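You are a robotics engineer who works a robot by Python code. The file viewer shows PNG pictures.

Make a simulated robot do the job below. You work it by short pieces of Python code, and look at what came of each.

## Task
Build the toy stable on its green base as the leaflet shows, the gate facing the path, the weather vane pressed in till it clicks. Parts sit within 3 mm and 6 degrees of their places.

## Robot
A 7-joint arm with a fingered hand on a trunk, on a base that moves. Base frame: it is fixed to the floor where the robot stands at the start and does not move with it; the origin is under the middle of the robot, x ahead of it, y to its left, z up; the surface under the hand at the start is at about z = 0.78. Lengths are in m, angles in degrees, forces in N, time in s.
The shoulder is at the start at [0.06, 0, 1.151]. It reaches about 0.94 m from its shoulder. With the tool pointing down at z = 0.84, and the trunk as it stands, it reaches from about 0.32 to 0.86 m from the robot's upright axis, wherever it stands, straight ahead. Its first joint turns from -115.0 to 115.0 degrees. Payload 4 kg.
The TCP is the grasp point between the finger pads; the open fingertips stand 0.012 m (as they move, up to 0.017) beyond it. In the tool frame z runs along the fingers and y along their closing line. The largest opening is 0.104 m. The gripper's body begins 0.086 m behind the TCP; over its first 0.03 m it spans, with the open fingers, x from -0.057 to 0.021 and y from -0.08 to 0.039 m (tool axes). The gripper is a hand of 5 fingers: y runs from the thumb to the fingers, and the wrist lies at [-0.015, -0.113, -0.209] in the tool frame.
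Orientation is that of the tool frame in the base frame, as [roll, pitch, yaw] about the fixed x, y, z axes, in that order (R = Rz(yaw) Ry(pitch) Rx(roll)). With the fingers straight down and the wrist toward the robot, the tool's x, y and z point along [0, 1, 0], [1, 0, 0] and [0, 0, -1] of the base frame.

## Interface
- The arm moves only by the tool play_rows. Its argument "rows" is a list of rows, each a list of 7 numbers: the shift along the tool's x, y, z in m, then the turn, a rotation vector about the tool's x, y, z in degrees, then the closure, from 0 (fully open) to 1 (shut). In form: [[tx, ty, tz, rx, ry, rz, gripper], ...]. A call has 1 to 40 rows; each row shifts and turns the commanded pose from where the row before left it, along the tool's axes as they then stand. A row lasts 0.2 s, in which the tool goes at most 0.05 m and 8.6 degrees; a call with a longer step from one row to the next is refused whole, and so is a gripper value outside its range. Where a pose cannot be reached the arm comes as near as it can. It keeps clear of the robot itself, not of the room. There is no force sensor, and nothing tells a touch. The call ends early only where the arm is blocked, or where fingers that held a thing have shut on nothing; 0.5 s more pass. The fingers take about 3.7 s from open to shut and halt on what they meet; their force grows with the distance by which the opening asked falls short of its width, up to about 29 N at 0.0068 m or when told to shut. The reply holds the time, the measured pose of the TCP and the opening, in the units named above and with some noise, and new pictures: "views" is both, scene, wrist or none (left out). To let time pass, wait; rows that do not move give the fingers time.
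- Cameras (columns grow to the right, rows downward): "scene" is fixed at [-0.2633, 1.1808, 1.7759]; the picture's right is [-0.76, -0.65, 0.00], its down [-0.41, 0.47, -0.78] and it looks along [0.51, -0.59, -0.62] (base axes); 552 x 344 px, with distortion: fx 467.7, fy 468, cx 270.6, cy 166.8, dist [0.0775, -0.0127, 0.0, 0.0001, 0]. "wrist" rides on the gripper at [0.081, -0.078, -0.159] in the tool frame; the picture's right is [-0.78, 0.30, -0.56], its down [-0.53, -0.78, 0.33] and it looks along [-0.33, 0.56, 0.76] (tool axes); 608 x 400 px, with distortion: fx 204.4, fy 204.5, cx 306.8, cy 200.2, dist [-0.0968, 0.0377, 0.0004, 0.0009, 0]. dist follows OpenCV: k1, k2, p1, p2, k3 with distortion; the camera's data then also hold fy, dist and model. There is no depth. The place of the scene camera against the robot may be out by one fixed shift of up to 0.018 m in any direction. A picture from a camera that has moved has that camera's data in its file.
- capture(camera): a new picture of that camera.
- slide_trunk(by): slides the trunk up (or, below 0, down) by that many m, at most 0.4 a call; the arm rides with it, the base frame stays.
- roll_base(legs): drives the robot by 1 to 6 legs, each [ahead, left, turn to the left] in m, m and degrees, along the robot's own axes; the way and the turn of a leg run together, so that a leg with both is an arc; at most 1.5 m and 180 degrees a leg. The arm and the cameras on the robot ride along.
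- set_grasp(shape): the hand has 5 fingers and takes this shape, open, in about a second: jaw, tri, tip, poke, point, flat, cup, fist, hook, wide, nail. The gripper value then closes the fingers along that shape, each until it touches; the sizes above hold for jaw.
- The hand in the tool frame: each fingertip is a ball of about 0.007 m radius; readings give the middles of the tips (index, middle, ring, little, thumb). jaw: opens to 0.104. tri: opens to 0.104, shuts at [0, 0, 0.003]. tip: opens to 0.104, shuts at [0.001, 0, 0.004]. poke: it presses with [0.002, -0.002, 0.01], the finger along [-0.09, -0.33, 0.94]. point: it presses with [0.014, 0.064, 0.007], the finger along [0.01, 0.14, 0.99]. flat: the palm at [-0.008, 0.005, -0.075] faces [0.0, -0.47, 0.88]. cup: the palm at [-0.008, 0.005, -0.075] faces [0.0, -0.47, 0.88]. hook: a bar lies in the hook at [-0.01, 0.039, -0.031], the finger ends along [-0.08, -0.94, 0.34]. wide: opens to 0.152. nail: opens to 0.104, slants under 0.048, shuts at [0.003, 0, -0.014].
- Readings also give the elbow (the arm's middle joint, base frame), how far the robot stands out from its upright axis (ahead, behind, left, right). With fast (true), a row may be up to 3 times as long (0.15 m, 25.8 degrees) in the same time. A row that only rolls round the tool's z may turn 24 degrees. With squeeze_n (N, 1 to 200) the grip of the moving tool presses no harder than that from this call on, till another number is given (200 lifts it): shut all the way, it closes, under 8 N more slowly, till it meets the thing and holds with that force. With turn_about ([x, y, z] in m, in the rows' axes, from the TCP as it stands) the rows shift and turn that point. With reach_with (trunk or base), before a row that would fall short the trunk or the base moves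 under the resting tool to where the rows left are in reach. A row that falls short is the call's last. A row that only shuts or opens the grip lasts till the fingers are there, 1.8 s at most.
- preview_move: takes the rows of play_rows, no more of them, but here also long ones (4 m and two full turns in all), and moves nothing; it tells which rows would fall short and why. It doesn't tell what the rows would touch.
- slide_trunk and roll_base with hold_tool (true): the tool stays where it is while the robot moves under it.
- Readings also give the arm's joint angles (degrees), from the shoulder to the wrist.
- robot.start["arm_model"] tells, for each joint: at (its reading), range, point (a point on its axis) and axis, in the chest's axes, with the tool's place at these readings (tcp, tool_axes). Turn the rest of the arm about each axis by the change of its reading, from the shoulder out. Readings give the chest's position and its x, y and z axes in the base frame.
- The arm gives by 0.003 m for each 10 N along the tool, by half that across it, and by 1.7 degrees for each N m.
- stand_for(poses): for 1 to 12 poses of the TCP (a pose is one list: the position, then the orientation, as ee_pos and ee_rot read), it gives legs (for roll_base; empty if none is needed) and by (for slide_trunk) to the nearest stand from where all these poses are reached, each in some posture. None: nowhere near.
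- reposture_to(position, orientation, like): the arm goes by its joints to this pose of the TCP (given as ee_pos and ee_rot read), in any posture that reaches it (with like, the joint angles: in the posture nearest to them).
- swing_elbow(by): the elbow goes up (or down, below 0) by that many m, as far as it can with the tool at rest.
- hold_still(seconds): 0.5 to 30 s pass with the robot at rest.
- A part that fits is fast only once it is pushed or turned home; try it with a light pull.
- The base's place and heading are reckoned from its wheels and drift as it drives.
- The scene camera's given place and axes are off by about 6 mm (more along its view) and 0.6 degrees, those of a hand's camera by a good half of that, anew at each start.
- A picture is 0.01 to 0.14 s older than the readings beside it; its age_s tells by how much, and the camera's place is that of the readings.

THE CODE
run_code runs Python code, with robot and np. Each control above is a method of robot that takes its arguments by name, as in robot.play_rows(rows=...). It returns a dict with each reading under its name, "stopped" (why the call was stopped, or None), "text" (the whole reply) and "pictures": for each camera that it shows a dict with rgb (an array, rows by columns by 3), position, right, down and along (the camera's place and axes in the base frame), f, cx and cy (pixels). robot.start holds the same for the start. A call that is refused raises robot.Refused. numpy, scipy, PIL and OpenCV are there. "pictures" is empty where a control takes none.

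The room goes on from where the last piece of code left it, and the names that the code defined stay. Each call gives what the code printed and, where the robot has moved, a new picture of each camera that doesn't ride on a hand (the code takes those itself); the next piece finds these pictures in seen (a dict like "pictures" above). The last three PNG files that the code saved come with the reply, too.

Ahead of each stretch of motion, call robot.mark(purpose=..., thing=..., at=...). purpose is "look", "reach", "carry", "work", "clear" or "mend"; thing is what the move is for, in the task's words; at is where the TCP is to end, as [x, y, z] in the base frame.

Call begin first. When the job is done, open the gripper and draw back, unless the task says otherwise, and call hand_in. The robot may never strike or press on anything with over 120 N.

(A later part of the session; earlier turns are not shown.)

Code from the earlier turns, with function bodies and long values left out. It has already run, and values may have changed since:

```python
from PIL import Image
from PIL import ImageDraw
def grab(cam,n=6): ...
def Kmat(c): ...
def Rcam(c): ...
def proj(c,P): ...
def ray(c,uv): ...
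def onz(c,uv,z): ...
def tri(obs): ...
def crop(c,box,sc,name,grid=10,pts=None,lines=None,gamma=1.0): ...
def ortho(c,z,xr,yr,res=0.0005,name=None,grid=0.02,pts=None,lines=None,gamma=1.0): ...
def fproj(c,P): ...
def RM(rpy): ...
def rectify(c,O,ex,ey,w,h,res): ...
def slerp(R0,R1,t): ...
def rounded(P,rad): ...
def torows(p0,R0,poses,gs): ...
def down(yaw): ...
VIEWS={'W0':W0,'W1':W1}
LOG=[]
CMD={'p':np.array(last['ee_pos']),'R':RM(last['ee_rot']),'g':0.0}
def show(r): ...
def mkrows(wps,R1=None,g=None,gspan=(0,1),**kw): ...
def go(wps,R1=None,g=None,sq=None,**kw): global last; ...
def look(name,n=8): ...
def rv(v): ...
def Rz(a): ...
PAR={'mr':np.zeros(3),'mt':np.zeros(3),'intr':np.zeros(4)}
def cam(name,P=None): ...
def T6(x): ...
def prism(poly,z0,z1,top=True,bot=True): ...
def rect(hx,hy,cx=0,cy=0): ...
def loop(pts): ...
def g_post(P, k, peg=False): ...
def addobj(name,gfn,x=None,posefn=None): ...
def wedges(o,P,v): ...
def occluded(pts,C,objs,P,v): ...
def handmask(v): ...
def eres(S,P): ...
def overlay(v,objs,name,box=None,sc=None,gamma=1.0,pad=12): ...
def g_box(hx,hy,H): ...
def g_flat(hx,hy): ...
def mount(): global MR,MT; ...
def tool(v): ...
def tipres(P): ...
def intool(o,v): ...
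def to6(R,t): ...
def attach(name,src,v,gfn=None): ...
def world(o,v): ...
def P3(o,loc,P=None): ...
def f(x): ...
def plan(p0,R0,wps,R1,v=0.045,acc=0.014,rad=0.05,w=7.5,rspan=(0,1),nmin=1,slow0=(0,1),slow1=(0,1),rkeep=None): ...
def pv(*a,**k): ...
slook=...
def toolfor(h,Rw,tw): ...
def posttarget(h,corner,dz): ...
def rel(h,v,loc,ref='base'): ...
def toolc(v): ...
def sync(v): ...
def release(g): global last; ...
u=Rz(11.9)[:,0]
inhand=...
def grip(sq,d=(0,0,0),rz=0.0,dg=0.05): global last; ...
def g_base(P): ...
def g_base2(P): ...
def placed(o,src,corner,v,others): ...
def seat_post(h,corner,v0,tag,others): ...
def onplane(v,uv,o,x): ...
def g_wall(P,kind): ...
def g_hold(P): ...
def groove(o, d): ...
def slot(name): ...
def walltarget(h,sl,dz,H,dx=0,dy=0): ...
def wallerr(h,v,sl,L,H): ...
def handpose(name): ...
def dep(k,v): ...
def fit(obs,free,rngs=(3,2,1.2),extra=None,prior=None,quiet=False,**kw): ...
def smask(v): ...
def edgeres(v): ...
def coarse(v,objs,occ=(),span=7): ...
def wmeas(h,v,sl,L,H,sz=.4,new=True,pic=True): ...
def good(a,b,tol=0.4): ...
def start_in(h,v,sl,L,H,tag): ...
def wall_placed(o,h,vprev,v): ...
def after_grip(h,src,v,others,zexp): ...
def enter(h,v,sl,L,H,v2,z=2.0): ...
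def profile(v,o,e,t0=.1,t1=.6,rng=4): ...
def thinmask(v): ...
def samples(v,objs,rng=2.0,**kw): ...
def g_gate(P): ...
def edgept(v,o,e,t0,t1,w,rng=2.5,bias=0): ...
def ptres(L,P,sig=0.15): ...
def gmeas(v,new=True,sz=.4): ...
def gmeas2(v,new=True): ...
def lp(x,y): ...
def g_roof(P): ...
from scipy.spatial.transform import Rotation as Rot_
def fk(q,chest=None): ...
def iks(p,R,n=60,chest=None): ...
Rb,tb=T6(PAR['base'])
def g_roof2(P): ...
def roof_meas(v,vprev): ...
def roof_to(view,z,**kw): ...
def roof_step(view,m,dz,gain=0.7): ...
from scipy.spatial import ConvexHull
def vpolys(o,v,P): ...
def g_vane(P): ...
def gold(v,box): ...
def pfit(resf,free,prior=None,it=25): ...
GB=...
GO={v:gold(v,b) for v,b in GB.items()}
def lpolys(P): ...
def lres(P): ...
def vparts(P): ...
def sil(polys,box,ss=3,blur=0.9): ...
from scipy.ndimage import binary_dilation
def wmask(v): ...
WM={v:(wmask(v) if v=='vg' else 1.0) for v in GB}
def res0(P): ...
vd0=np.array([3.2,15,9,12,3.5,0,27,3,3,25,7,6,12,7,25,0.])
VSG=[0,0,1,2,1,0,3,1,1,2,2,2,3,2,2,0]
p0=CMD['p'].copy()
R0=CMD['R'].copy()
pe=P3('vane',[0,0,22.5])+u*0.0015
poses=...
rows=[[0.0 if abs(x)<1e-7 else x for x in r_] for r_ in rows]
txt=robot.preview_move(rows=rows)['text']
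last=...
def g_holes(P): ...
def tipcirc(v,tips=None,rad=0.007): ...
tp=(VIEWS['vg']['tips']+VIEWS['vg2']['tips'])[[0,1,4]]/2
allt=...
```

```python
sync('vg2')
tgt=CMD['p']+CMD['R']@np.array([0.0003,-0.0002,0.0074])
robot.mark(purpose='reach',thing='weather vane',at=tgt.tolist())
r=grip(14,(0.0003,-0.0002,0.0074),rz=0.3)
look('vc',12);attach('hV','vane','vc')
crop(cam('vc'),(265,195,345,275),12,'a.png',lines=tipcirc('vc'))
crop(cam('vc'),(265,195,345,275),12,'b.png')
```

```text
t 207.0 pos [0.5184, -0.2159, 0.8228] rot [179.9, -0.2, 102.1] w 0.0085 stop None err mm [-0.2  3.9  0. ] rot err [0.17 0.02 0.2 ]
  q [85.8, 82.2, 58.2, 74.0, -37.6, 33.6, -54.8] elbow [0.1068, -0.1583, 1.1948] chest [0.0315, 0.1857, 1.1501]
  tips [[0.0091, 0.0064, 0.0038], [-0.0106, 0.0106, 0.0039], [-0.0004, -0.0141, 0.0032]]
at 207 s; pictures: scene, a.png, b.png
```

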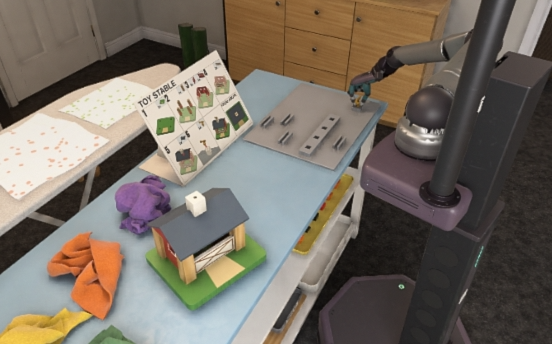

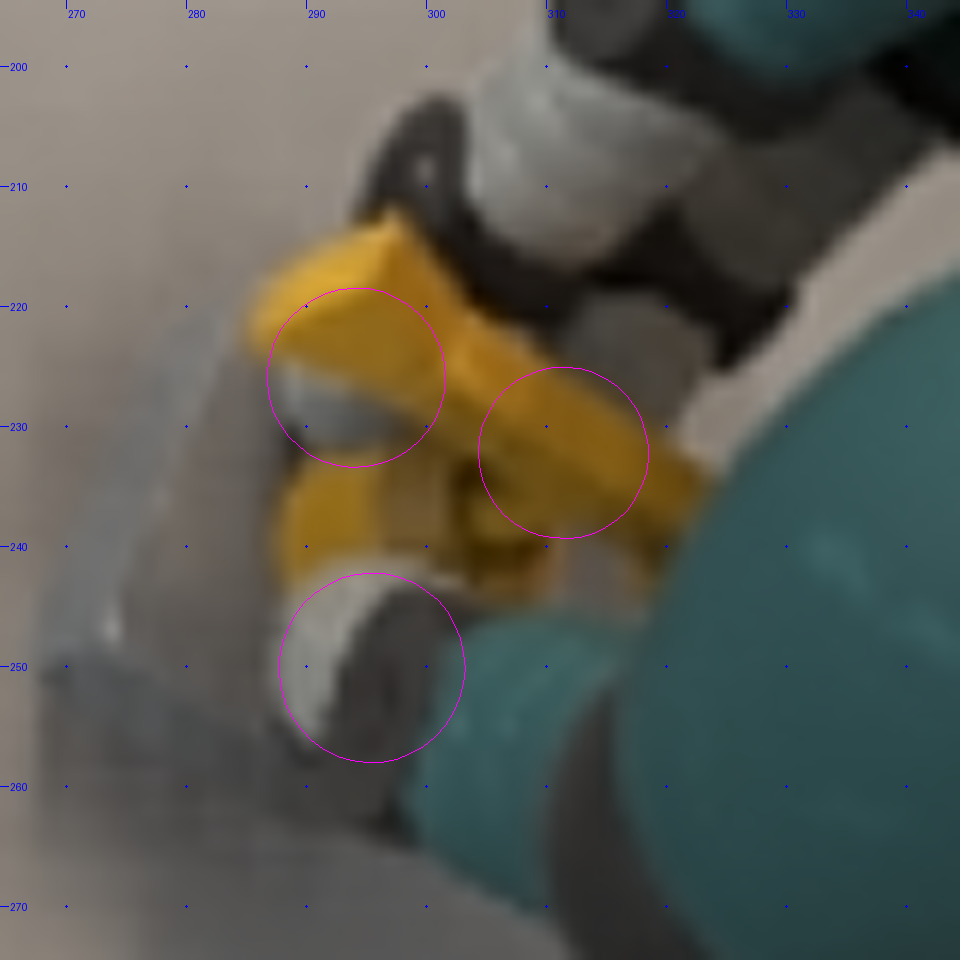

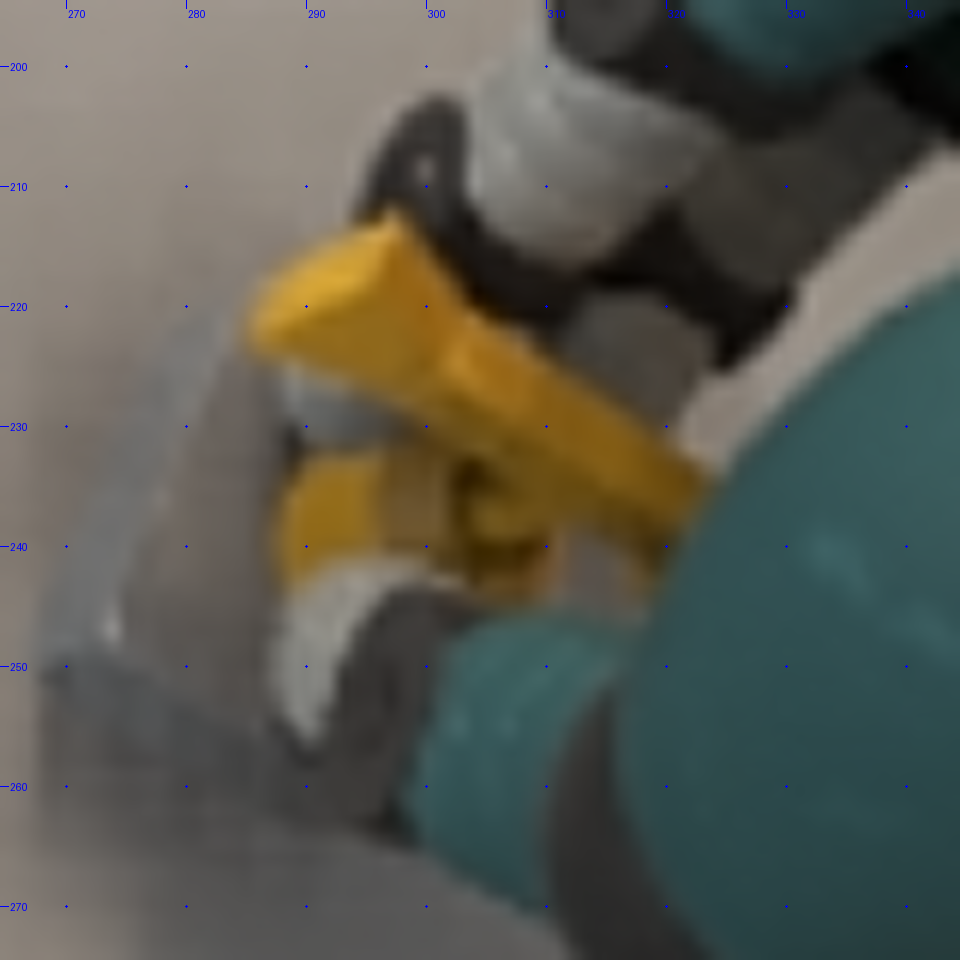

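```python
for cmd,r in LOG:
    if cmd['g']>0.99:print(r['time'],r['width'],(np.array(r['fingertips'])[[0,1,4]]*1e3).round(1).tolist())
print(last['text'])
def vmask(v,box):
    x0,y0,x1,y1=box;a=VIEWS[v]['rgb'][y0:y1,x0:x1];m=binary_dilation((a[...,1]>a[...,0]+6)&(a[...,1]>a[...,2]-6),iterations=2)
    L=tipcirc(v,rad=0.0085);im=Image.new('L',(x1-x0,y1-y0));d=ImageDraw.Draw(im)
    T=np.array(L[2]);H=np.vstack([T,T+[25,3]]);H=H[ConvexHull(H).vertices];d.polygon([(p[0]-x0,p[1]-y0) for p in H],fill=1)
    I=np.array(L[0]);c0=I.mean(0);I=I[(I-c0)@np.array([-.4,.9])>3];d.polygon([(p[0]-x0,p[1]-y0) for p in I[ConvexHull(I).vertices]],fill=1)
    return ~(m|(np.array(im)>0))
def gold2(v,box):
    x0,y0,x1,y1=box;a=VIEWS[v]['rgb'][y0:y1,x0:x1].astype(float)
    s=(a[...,0]-a[...,2])/(a[...,0]+20);return np.clip((s-0.12)/(0.62-0.12),0,1)
def vfit(v,sig,prior=None,peg=True,box=(276,204,330,254)):
    G=gold2(v,box);M=vmask(v,box)
    pfit(lambda P:((sil(vpolys('hV',v,P)[0 if peg else 1:],box,ss=2)-G)*M).ravel()/0.25,{'hV':sig},prior=prior)
    S=sil(vpolys('hV',v,PAR)[0 if peg else 1:],box,ss=2)
    a=np.array(overlay(v,['hV'],'a.png',box=box,sc=13,gamma=.7));b=np.array(crop({'rgb':np.dstack([G,S,1.0-M])*255},(0,0,G.shape[1],G.shape[0]),13,'a.png',grid=0))
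    Image.fromarray(np.hstack([a,b])).save('a.png')
PAR['hV']=np.array([-0.5,-2,-13.4,0,0,0.])
vfit('vc',[2,2,0.7,5,5,10],peg=False)
```

```text
8.7 0.043 [[8.3, 27.0, 4.0], [-9.0, 26.2, 3.8], [0.0, -31.2, 2.8]]
13.4 0.0209 [[8.9, 16.2, 3.8], [-9.2, 16.3, 4.2], [1.2, -22.3, 2.8]]
15.1 0.0209 [[8.9, 16.2, 3.8], [-9.2, 16.3, 4.2], [1.2, -22.3, 2.8]]
16.5 0.0209 [[8.9, 16.2, 3.8], [-9.2, 16.3, 4.2], [1.2, -22.3, 2.8]]
17.4 0.0207 [[8.9, 16.2, 3.8], [-9.2, 16.3, 4.2], [1.2, -22.3, 2.8]]
26.2 0.0245 [[9.2, 18.7, 3.4], [-8.8, 18.6, 4.6], [-0.3, -20.8, 3.6]]
31.3 0.0242 [[9.2, 18.7, 3.4], [-7.8, 19.5, 4.3], [-0.1, -21.2, 3.6]]
32.4 0.0237 [[9.2, 18.7, 3.4], [-7.8, 19.5, 4.3], [-0.1, -21.2, 3.6]]
34.2 0.0227 [[9.2, 18.7, 3.4], [-8.3, 17.4, 3.5], [0.5, -21.6, 3.2]]
34.9 0.0227 [[9.2, 18.7, 3.4], [-8.3, 17.4, 3.5], [-0.3, -21.6, 2.3]]
44.3 0.024 [[8.3, 18.3, 3.9], [-7.6, 17.5, 4.1], [-0.3, -20.3, 2.7]]
50.0 0.0228 [[8.7, 17.8, 3.9], [-8.4, 16.8, 4.3], [-0.7, -19.3, 3.3]]
50.9 0.0228 [[8.7, 17.8, 3.9], [-8.4, 16.8, 4.3], [-0.7, -19.3, 3.3]]
52.4 0.0228 [[8.7, 17.8, 3.9], [-8.4, 16.8, 4.3], [-0.7, -19.3, 3.3]]
65.6 0.0258 [[8.8, 19.1, 4.1], [-9.8, 17.4, 4.3], [1.5, -21.2, 3.6]]
70.9 0.0257 [[8.8, 19.1, 4.1], [-9.8, 17.4, 4.3], [0.3, -20.8, 3.3]]
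72.2 0.0255 [[8.8, 19.1, 4.1], [-8.5, 18.6, 3.6], [0.3, -20.8, 3.3]]
73.8 0.0255 [[8.8, 19.1, 4.1], [-8.8, 17.8, 3.9], [0.3, -20.8, 3.3]]
83.5 0.0 [[9.4, 1.6, 3.1], [-6.7, 2.1, 4.1], [1.3, -15.7, 3.6]]
89.0 0.0 [[9.8, 1.5, 4.3], [-7.3, 2.1, 3.8], [1.1, -15.6, 2.3]]
90.1 0.0 [[9.8, 1.5, 4.3], [-7.3, 2.1, 3.8], [1.1, -15.6, 2.3]]
91.1 0.0 [[9.8, 1.5, 4.3], [-7.3, 2.1, 3.8], [1.1, -15.6, 2.3]]
93.2 0.0 [[9.8, 1.5, 4.3], [-7.3, 2.1, 3.8], [1.1, -15.6, 2.3]]
95.1 0.0001 [[9.5, 1.6, 3.7], [-7.3, 2.1, 3.8], [1.1, -15.6, 2.3]]
104.3 0.0009 [[9.1, 7.5, 3.6], [-8.5, 8.0, 4.0], [0.0, -10.7, 3.0]]
110.7 0.0003 [[9.1, 7.5, 3.6], [-6.3, 6.3, 3.8], [1.3, -10.6, 3.0]]
111.9 0.0008 [[8.5, 8.8, 5.0], [-10.0, 4.6, 2.8], [1.7, -10.9, 4.3]]
113.2 0.0015 [[9.9, 8.3, 5.0], [-7.6, 5.4, 3.2], [1.7, -10.9, 4.3]]
118.4 0.0002 [[8.2, 6.8, 3.6], [-9.3, 5.8, 3.6], [-0.8, -10.1, 4.0]]
121.8 0.0002 [[8.5, 6.6, 3.5], [-9.3, 5.8, 3.6], [-0.8, -10.1, 4.0]]
122.9 0.0001 [[9.0, 6.3, 4.4], [-9.3, 5.8, 3.6], [-0.8, -10.1, 4.0]]
125.7 0.0003 [[7.7, 7.4, 3.6], [-9.3, 5.8, 3.6], [-0.8, -10.1, 4.0]]
135.9 0.0033 [[10.5, 6.1, 4.3], [-8.1, 5.6, 3.1], [0.2, -12.1, 3.3]]
141.3 0.0018 [[8.6, 4.4, 4.7], [-8.8, 5.7, 3.0], [-0.2, -10.7, 1.5]]
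142.3 0.0018 [[8.6, 4.4, 4.7], [-8.8, 5.7, 3.0], [-0.2, -10.7, 1.5]]
143.6 0.0018 [[8.6, 4.4, 4.7], [-8.8, 5.7, 3.0], [-0.2, -10.7, 1.5]]
146.7 0.0006 [[8.6, 4.4, 4.7], [-8.8, 5.7, 3.0], [0.4, -11.3, 2.9]]
156.5 0.0038 [[9.1, 6.8, 4.2], [-8.6, 7.8, 3.5], [0.2, -10.3, 3.4]]
162.6 0.0016 [[8.7, 7.2, 4.7], [-9.2, 7.2, 2.8], [-0.2, -9.5, 1.2]]
163.7 0.0016 [[8.7, 7.2, 4.7], [-9.2, 7.2, 2.8], [-0.2, -9.5, 1.2]]
164.9 0.0016 [[8.7, 7.2, 4.7], [-9.2, 7.2, 2.8], [-0.2, -9.5, 1.2]]
166.2 0.0013 [[8.7, 7.2, 4.7], [-9.2, 7.2, 2.8], [-0.2, -9.5, 1.2]]
168.2 0.0013 [[8.7, 7.2, 4.7], [-9.2, 7.2, 2.8], [-0.2, -9.5, 1.2]]
170.3 0.0003 [[8.7, 7.2, 4.7], [-5.7, 7.3, 3.4], [-0.6, -9.7, 3.1]]
181.2 0.0317 [[8.7, 20.7, 3.8], [-9.6, 21.7, 3.6], [0.1, -24.2, 3.4]]
187.9 0.0263 [[7.7, 20.5, 3.7], [-8.8, 20.7, 3.8], [-1.7, -23.2, 2.9]]
189.2 0.0263 [[7.7, 20.5, 3.7], [-8.8, 20.7, 3.8], [-1.7, -23.2, 2.9]]
190.2 0.0263 [[7.7, 20.5, 3.7], [-8.8, 20.7, 3.8], [-1.7, -23.2, 2.9]]
191.4 0.0263 [[7.7, 20.5, 3.7], [-8.8, 20.7, 3.8], [-1.7, -23.2, 2.9]]
207.0 0.0085 [[9.1, 6.4, 3.8], [-10.6, 10.6, 3.9], [-0.4, -14.1, 3.2]]
time: 207.0
ee_pos: [0.5184, -0.2159, 0.8228]
ee_rot: [179.9, -0.2, 102.1]
width: 0.0085
shape: tri
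fingertips: [[0.0091, 0.0064, 0.0038], [-0.0106, 0.0106, 0.0039], [-0.0247, -0.0067, -0.0613], [-0.0359, -0.0076, -0.0675], [-0.0004, -0.0141, 0.0032]]
joint angles: [85.8, 82.2, 58.2, 74.0, -37.6, 33.6, -54.8]
elbow: [0.1068, -0.1583, 1.1948]
joints allow a turn about the tool's z of: [200.0, -80.0]
trunk travel left (down, up): [-0.731, 0.259]
robot x, y, heading: [0.0219, 0.1847, -0.1]
stands out: [0.552, 0.276, 0.276, 0.503]
chest position: [0.0315, 0.1857, 1.1501]
chest axes: [[0.9999, 0.0017, -0.0102], [-0.0017, 1.0, -0.0001], [0.0102, 0.0002, 0.9999]]
  hV [ -3.62  -1.13 -12.2    1.5    6.07  -1.67] sd [0.37 0.29 0.57 0.31 0.69 0.39]
  cost 86.9
at 207 s; pictures: a.png
```

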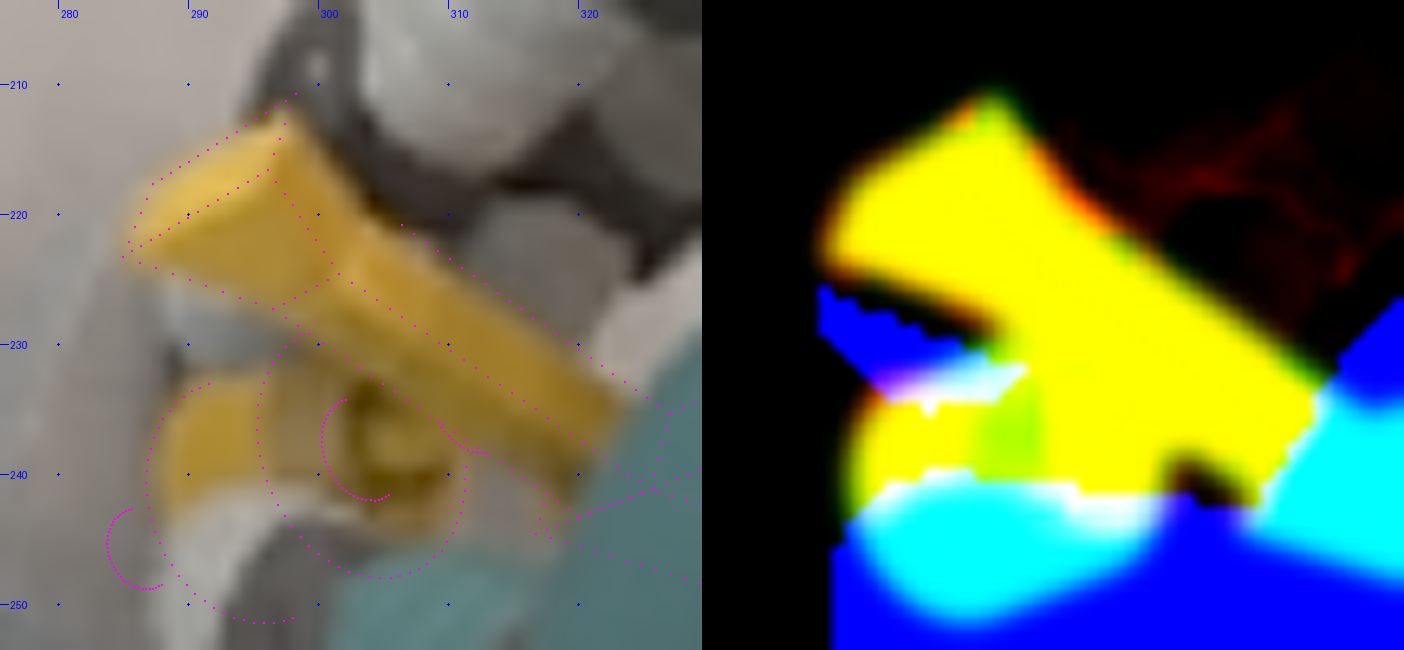

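```python
fit({'vc':(['tray','Ht3','Ht4'],[])},{'v_vc':[3,3,2,.2,.2,.2]},rngs=(4,2,1.2))
PAR['v_vc'][:3]+=np.array([-0.9,-0.8,0.4]);print('as it stood',inhand('vane','vc'))
r=grip(200)
look('vc2',12)
fit({'vc2':(['tray','Ht3','Ht4'],[])},{'v_vc2':[3,3,2,.2,.2,.2]},rngs=(4,2,1.2))
PAR['v_vc2'][:3]+=np.array([-0.9,-0.8,0.4]);print('as it stood',inhand('vane','vc2'))
PAR['hV']=inhand('vane','vc2')
vfit('vc2',[1,1,0.7,5,5,10],peg=False)
Image.fromarray(np.hstack([np.array(crop(cam(v),(270,200,335,265),11,'b.png',gamma=.8)) for v in('vc','vc2')])).save('b.png')
```

```text
vc n222 mad0.27
  v_vc [ 0.21 -1.01 -1.68 -0.04  0.09 -0.  ] sd [0.25 0.48 0.41 0.11 0.08 0.06]
as it stood [ -0.98  -0.68 -13.31  -0.1    0.09  -0.39]
t 207.9 pos [0.5184, -0.2189, 0.8226] rot [180.0, -0.2, 102.1] w 0.0047 stop None err mm [-0.2  0.9 -0.2] rot err [0.15 0.12 0.2 ]
  q [85.8, 82.2, 58.2, 74.0, -37.6, 33.6, -54.7] elbow [0.105, -0.159, 1.1975] chest [0.0313, 0.1856, 1.1501]
  tips [[0.0096, -0.002, 0.0012], [-0.0095, 0.0128, 0.0044], [-0.0019, -0.0125, 0.0023]]
vc2 n230 mad0.31
  v_vc2 [ 1.25 -0.43  0.05 -0.11  0.05 -0.  ] sd [0.25 0.47 0.36 0.1  0.08 0.06]
as it stood [  0.04  -0.02 -13.65  -0.03  -0.05  -0.36]
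  hV [ -4.62  -8.78 -14.91  -5.14  16.31   1.43] sd [0.43 0.32 0.53 0.48 0.96 0.49]
  cost 250.0
at 208 s; pictures: scene, a.png, b.png
```

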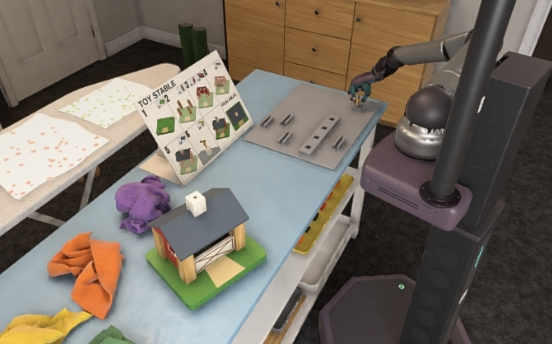

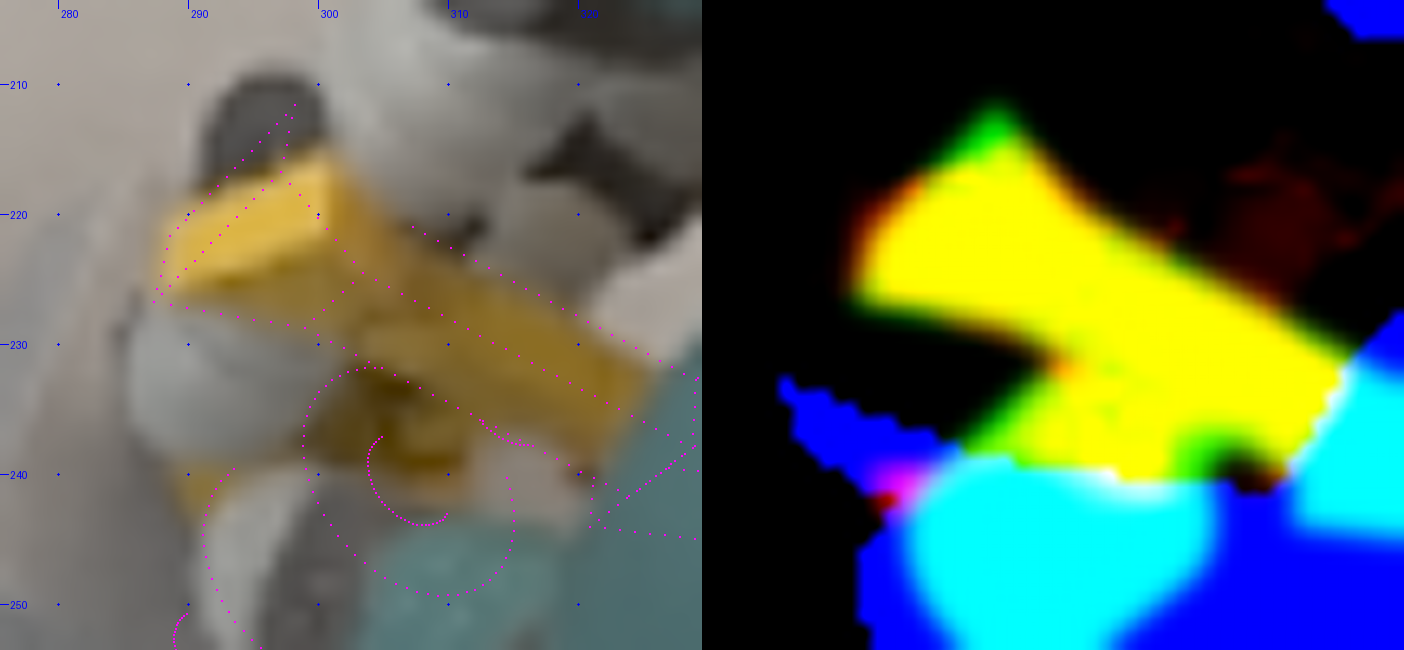

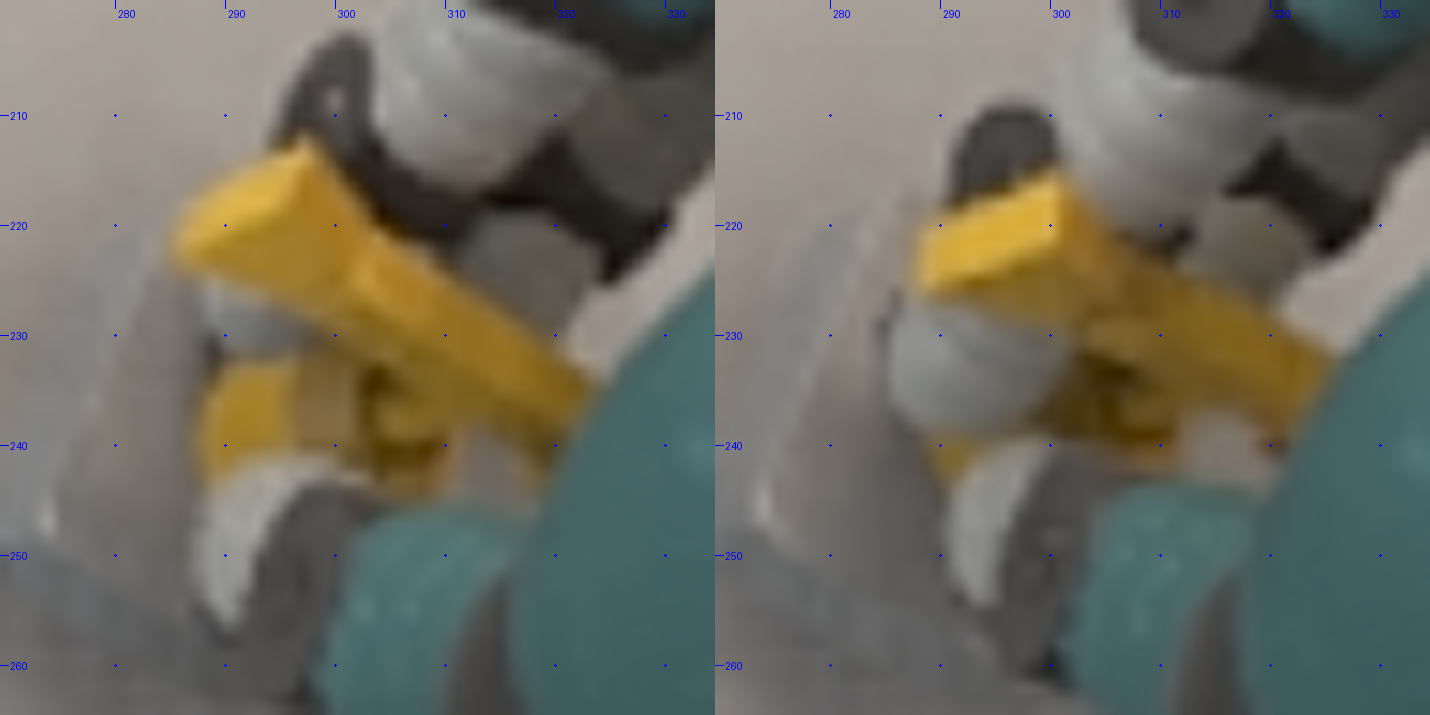

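```python
sync('vc2')
tgt=P3('vane',[0,0,33.6])+u*0.0018
robot.mark(purpose='mend',thing='weather vane',at=tgt.tolist())
release(0.66)
go([tgt],down(102),0.66,v=0.010,acc=0.005)
look('vg3',12);slook('Svg3','vg3',8)
fit({'vg3':(['tray','Ht3','Ht4'],[])},{'v_vg3':[3,3,2,.2,.2,.2]},rngs=(4,2,1.2))
PAR['v_vg3'][:3]+=np.array([-0.9,-0.8,0.4]);print('as it stood',inhand('vane','vg3'))
overlay('vg3',['vane'],'a.png',pad=20,gamma=.8)
```

```text
t 209.5 pos [0.5191, -0.219, 0.823] rot [179.9, 0.1, 101.9] w 0.0373 stop None err mm [2.1 1.  0.2] rot err [-0.09 -0.17 -0.29]
  q [85.7, 81.9, 57.9, 74.3, -37.7, 32.9, -54.2] elbow [0.106, -0.1613, 1.1965] chest [0.0315, 0.1858, 1.1501]
t 210.9 pos [0.5208, -0.2184, 0.8419] rot [179.9, 0.1, 101.8] w 0.0373 stop None err mm [ 2.   1.2 -0.8] rot err [-0.08 -0.12 -0.2 ]
  q [85.8, 79.7, 58.5, 75.1, -36.9, 33.9, -53.3] elbow [0.1056, -0.157, 1.2119] chest [0.0315, 0.1858, 1.1501]
vg3 n232 mad0.35
  v_vg3 [ 0.96 -0.52  0.36 -0.17  0.19 -0.02] sd [0.28 0.49 0.32 0.1  0.08 0.06]
as it stood [ -2.69   0.3  -33.94   0.38  -0.11  -0.05]
at 211 s; pictures: scene, a.png
```

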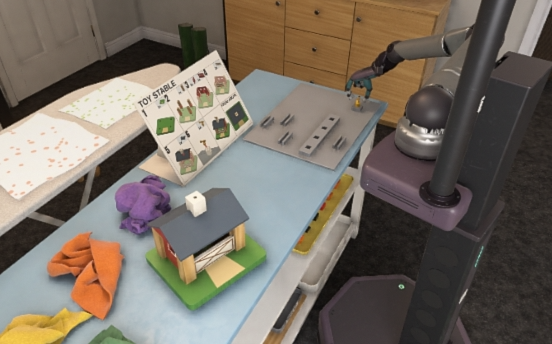

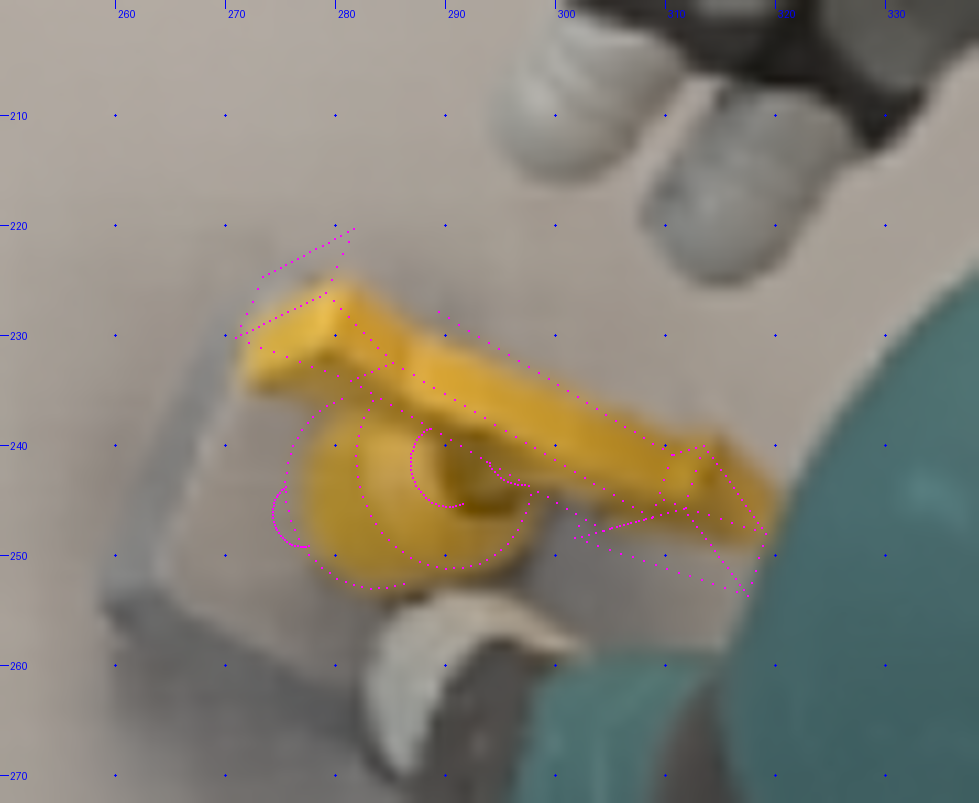

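```python
addobj('vane2',g_vane,PAR['vane']+[0,-1.5,0,0,0,9])
bx3=(264,217,324,257);G3=gold('vg3',bx3);M3=vmask('vg3',bx3)
pfit(lambda P:((sil(vpolys('vane2','vg3',P)[1:],bx3,ss=2)-G3)*M3).ravel()/0.25,{'vane2':[3,3,0,0,0,10]})
print(inhand('vane2','vg3'));keep_=PAR['vane2'].copy()
overlay('vg3',['vane2'],'a.png',pad=20,gamma=.8)
pfit(lambda P:((sil(vpolys('vane2','vg3',P)[1:],bx3,ss=2)-G3)*M3).ravel()/0.25,{'vane2':[3,3,0,5,5,10]})
PAR['vane2']=keep_
```

```text
vane2 [ 517.77 -221.07  809.12    0.      0.     21.29] sd [0.06 0.08 0.2 ]
  cost 28.1
[ -2.18  -0.9  -33.95   0.38  -0.11   9.41]
  vane2 [ 517.56 -221.22  809.12   -0.41    0.42   21.28] sd [0.15 0.14 0.33 0.31 0.22]
  cost 26.4
at 211 s; pictures: a.png
```

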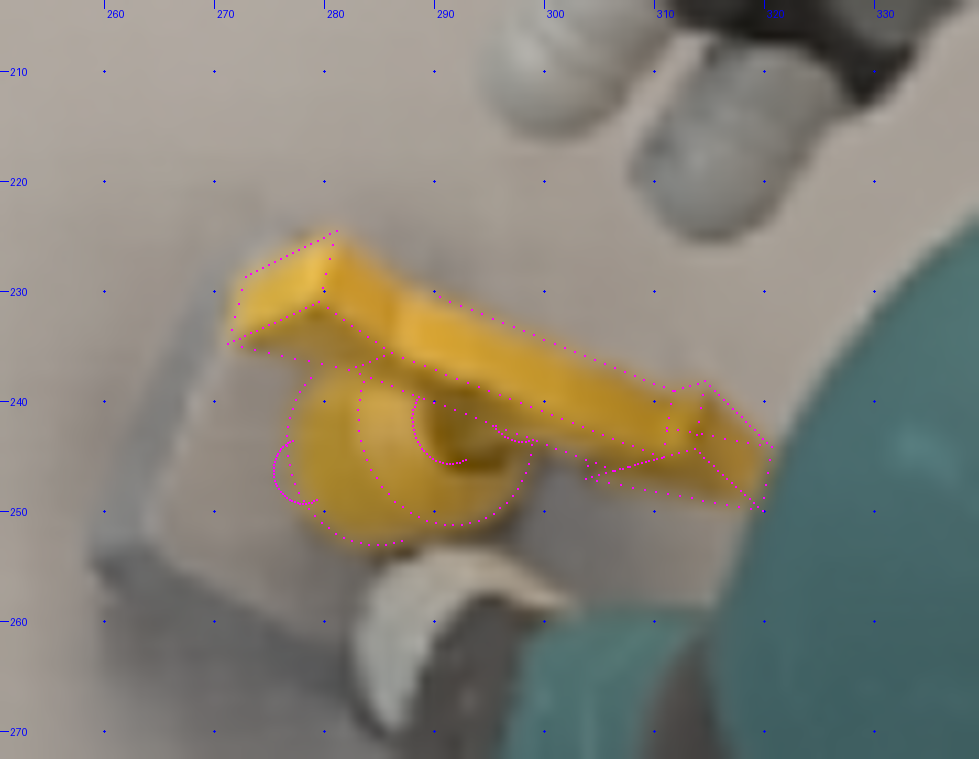

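```python
sync('vg3')
r=grip(14,(-0.0009,-0.0004,0.0005),rz=-8.4,dg=0.03)
look('vc3',12)
fit({'vc3':(['tray','Ht3','Ht4'],[])},{'v_vc3':[3,3,2,.2,.2,.2]},rngs=(4,2,1.2))
PAR['v_vc3'][:3]+=np.array([-0.9,-0.8,0.4]);print('as it stood',inhand('vane2','vc3'))
def vmask(v,box):
    x0,y0,x1,y1=box;a=VIEWS[v]['rgb'][y0:y1,x0:x1];m=binary_dilation((a[...,1]>a[...,0]+10)&(a[...,1]>a[...,2]-4),iterations=2)
    L=tipcirc(v,rad=0.009);im=Image.new('L',(x1-x0,y1-y0));d=ImageDraw.Draw(im)
    T=np.array(L[2]);H=np.vstack([T,T+[25,3]]);H=H[ConvexHull(H).vertices];d.polygon([(p[0]-x0,p[1]-y0) for p in H],fill=1)
    return ~(m|(np.array(im)>0))
PAR['hV']=inhand('vane2','vc3');VB=(265,213,325,258)
vfit('vc3',[1,1,0.5,5,5,10],peg=False,box=VB)
crop(cam('vc3'),(255,200,335,275),12,'b.png',gamma=.8)
```

```text
t 213.5 pos [0.5212, -0.2189, 0.842] rot [180.0, 0.0, 109.9] w 0.0012 stop None err mm [ 1.7  1.6 -0.6] rot err [ 0.4  -0.03 -0.38]
  q [85.5, 82.7, 61.8, 70.6, -36.5, 41.8, -62.5] elbow [0.1072, -0.1598, 1.1934] chest [0.0316, 0.1858, 1.1501]
  tips [[0.0075, 0.0054, 0.0038], [-0.0083, 0.0032, 0.0044], [0.0001, -0.0129, 0.003]]
vc3 n207 mad0.29
  v_vc3 [ 0.2  -1.69  0.61  0.15  0.25  0.26] sd [0.3  0.51 0.39 0.11 0.08 0.05]
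as it stood [ -2.12   0.32 -33.21   0.08  -0.17   1.04]
  hV [ -3.82   0.25 -33.24   0.43   0.51  -5.83] sd [0.2  0.21 0.48 0.31 0.38 0.44]
  cost 28.9
at 214 s; pictures: scene, a.png, b.png
```

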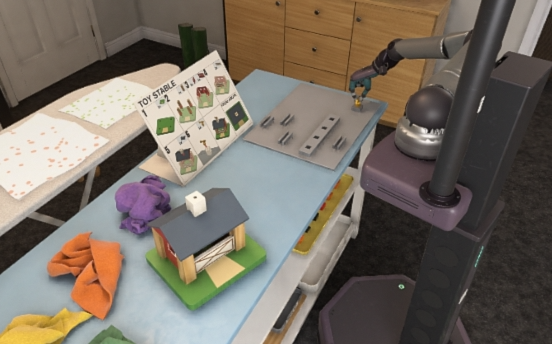

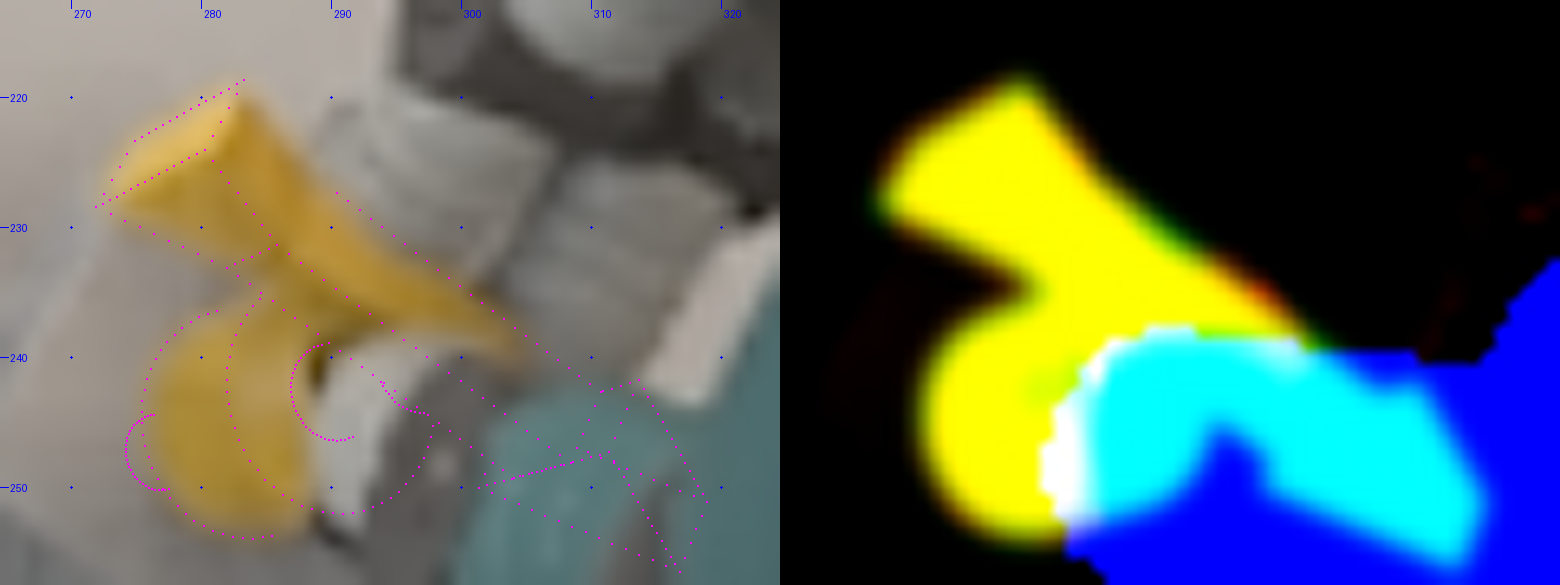

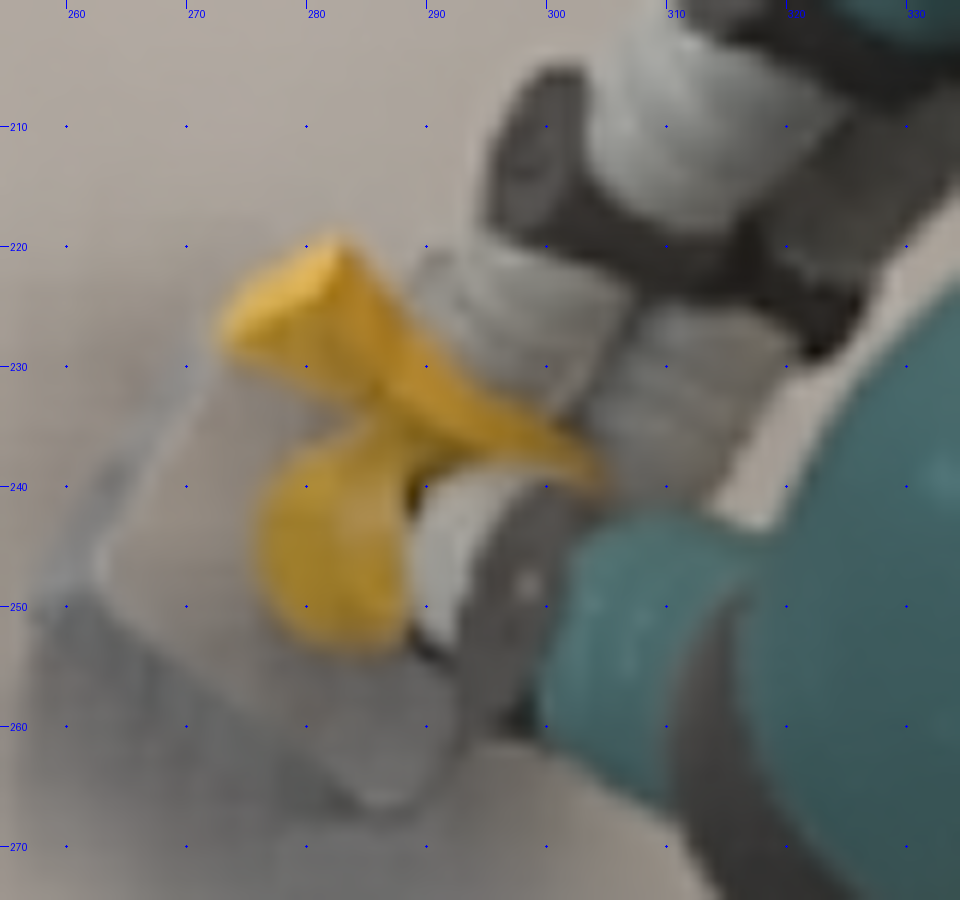

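```python
r=grip(200)
look('vc4',12)
fit({'vc4':(['tray','Ht3','Ht4'],[])},{'v_vc4':[3,3,2,.2,.2,.2]},rngs=(4,2,1.2))
PAR['v_vc4'][:3]+=np.array([-0.9,-0.8,0.4]);print('as it stood',inhand('vane','vc4'))
vfit('vc4',[2,2,0.5,5,5,10],peg=False,box=VB)
crop(cam('vc4'),(255,200,335,275),12,'b.png',gamma=.8)
sync('vc4');p0=CMD['p'].copy()
RR_,tR=T6(PAR['Roof'])
Rh,ph=toolfor('hV',Rb,tR+[0,0,0.030]);print(ph,Rot_.from_matrix(Rh).as_euler('xyz',degrees=True))
wps=[p0+[0,0,0.10],np.array([0.52,0.22,1.08]),ph+[0,0,0.04],ph]
kw=dict(rkeep=(0.05,0.04),rad=0.04,slow0=(0.02,0.008),slow1=(0.03,0.016),v=0.042,acc=0.010)
pv(wps,Rh,1.0,**kw)
```

```text
t 214.2 pos [0.5213, -0.2189, 0.8419] rot [179.9, 0.1, 109.9] w 0.0 stop None err mm [ 1.8  1.6 -0.7] rot err [ 0.34 -0.16 -0.38]
  q [85.5, 82.7, 61.8, 70.6, -36.5, 41.8, -62.5] elbow [0.1072, -0.1598, 1.1934] chest [0.0316, 0.1857, 1.1501]
  tips [[0.0073, 0.0052, 0.0038], [-0.0083, 0.0032, 0.0044], [0.0012, -0.0108, 0.0013]]
vc4 n210 mad0.29
  v_vc4 [-0.25 -1.49  0.24  0.21  0.2   0.1 ] sd [0.3  0.52 0.42 0.11 0.08 0.06]
as it stood [ -2.21   1.47 -32.85   0.06  -0.07  -8.27]
  hV [ -3.65   0.28 -33.18   0.43  -0.61  -7.48] sd [0.2  0.21 0.48 0.34 0.46 0.61]
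  cost 28.6
[0.4316 0.68   1.0588] [-179.3925    0.4262   90.7362]
32 rows: every row is in reach
at 214 s; pictures: scene, a.png, b.png
```

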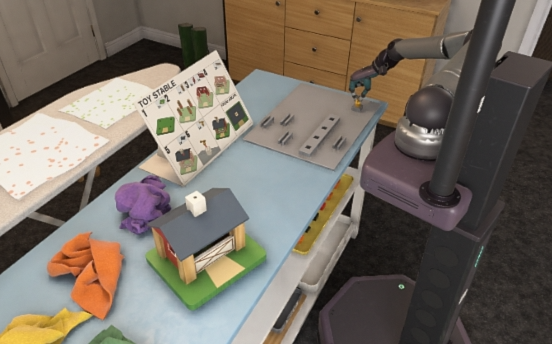

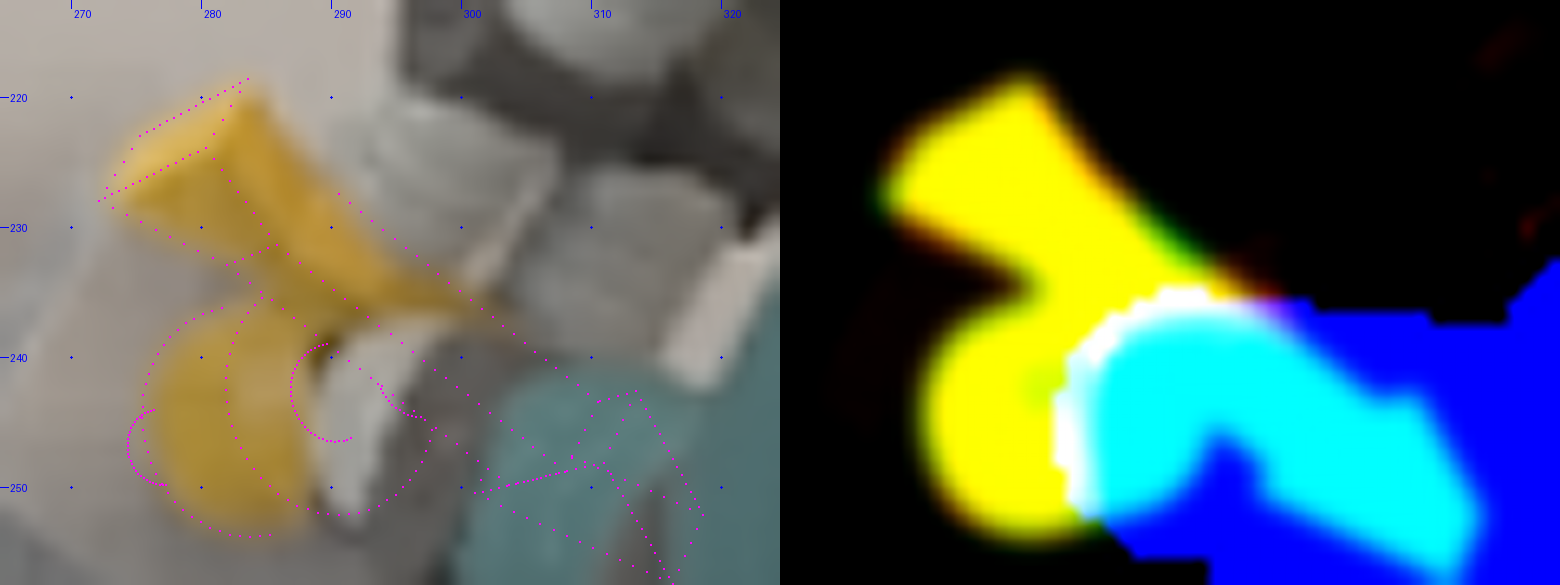

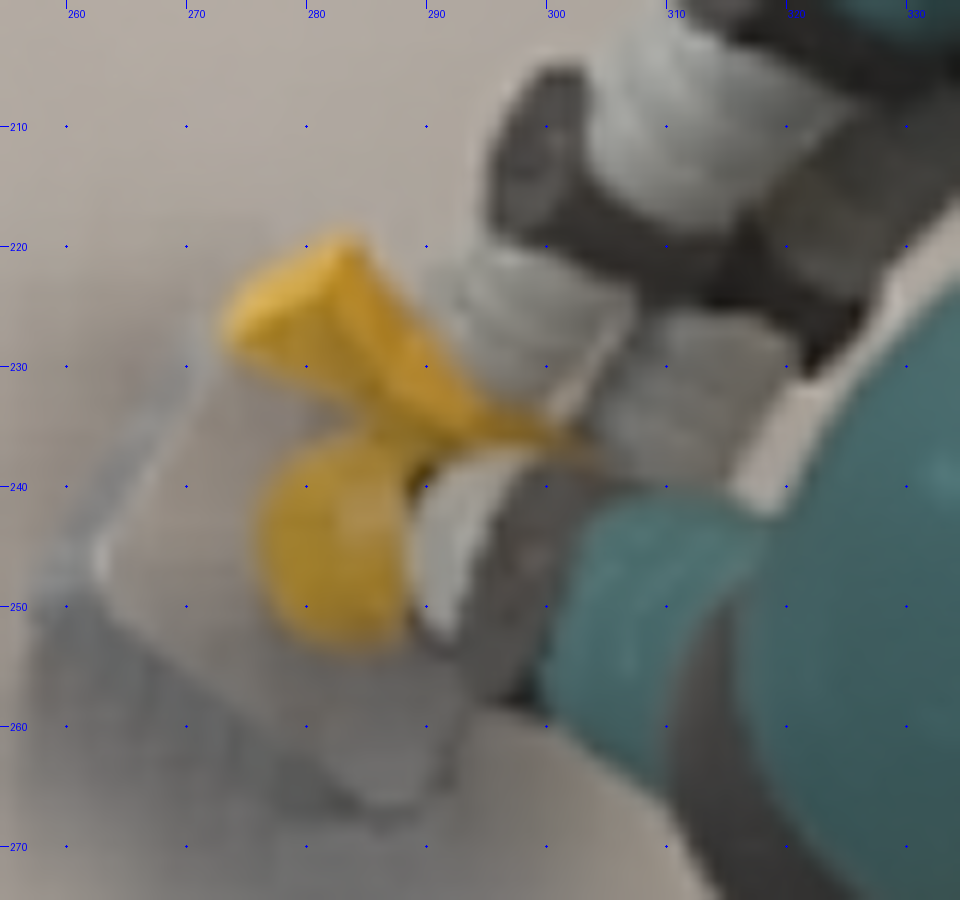

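```python
robot.mark(purpose='carry',thing='weather vane',at=(ph-[0,0,0.03]).tolist())
go([p0+[0,0,0.04]],None,1.0,v=0.014,acc=0.005)
look('vl',12);slook('Svl','vl',8)
fit({'vl':(['tray','Ht3','Ht4'],[])},{'v_vl':[3,3,2,.2,.2,.2]},rngs=(4,2,1.2))
vfit('vl',[2,2,0.5,5,5,10],peg=True,box=VB)
crop(cam('vl'),(235,200,335,285),10,'b.png',gamma=.8)
overlay('Svl',['hV'],'c.png',box=(335,70,380,120))
```

```text
t 216.0 pos [0.5205, -0.2186, 0.8817] rot [180.0, 0.1, 109.9] w 0.0 stop None err mm [ 0.9  2.  -0.3] rot err [-0.02 -0.08 -0.2 ]
  q [86.4, 78.3, 63.0, 72.3, -34.8, 43.9, -60.8] elbow [0.1041, -0.1542, 1.2185] chest [0.0315, 0.1857, 1.1501]
vl n211 mad0.18
  v_vl [ 0.2  -0.77  0.12  0.04  0.16  0.13] sd [0.39 0.52 0.46 0.1  0.09 0.06]
  hV [ -6.09   0.12 -33.18   0.51   3.24 -12.34] sd [0.19 0.21 0.47 0.28 0.42 0.64]
  cost 35.2
at 216 s; pictures: scene, a.png, b.png, c.png
```

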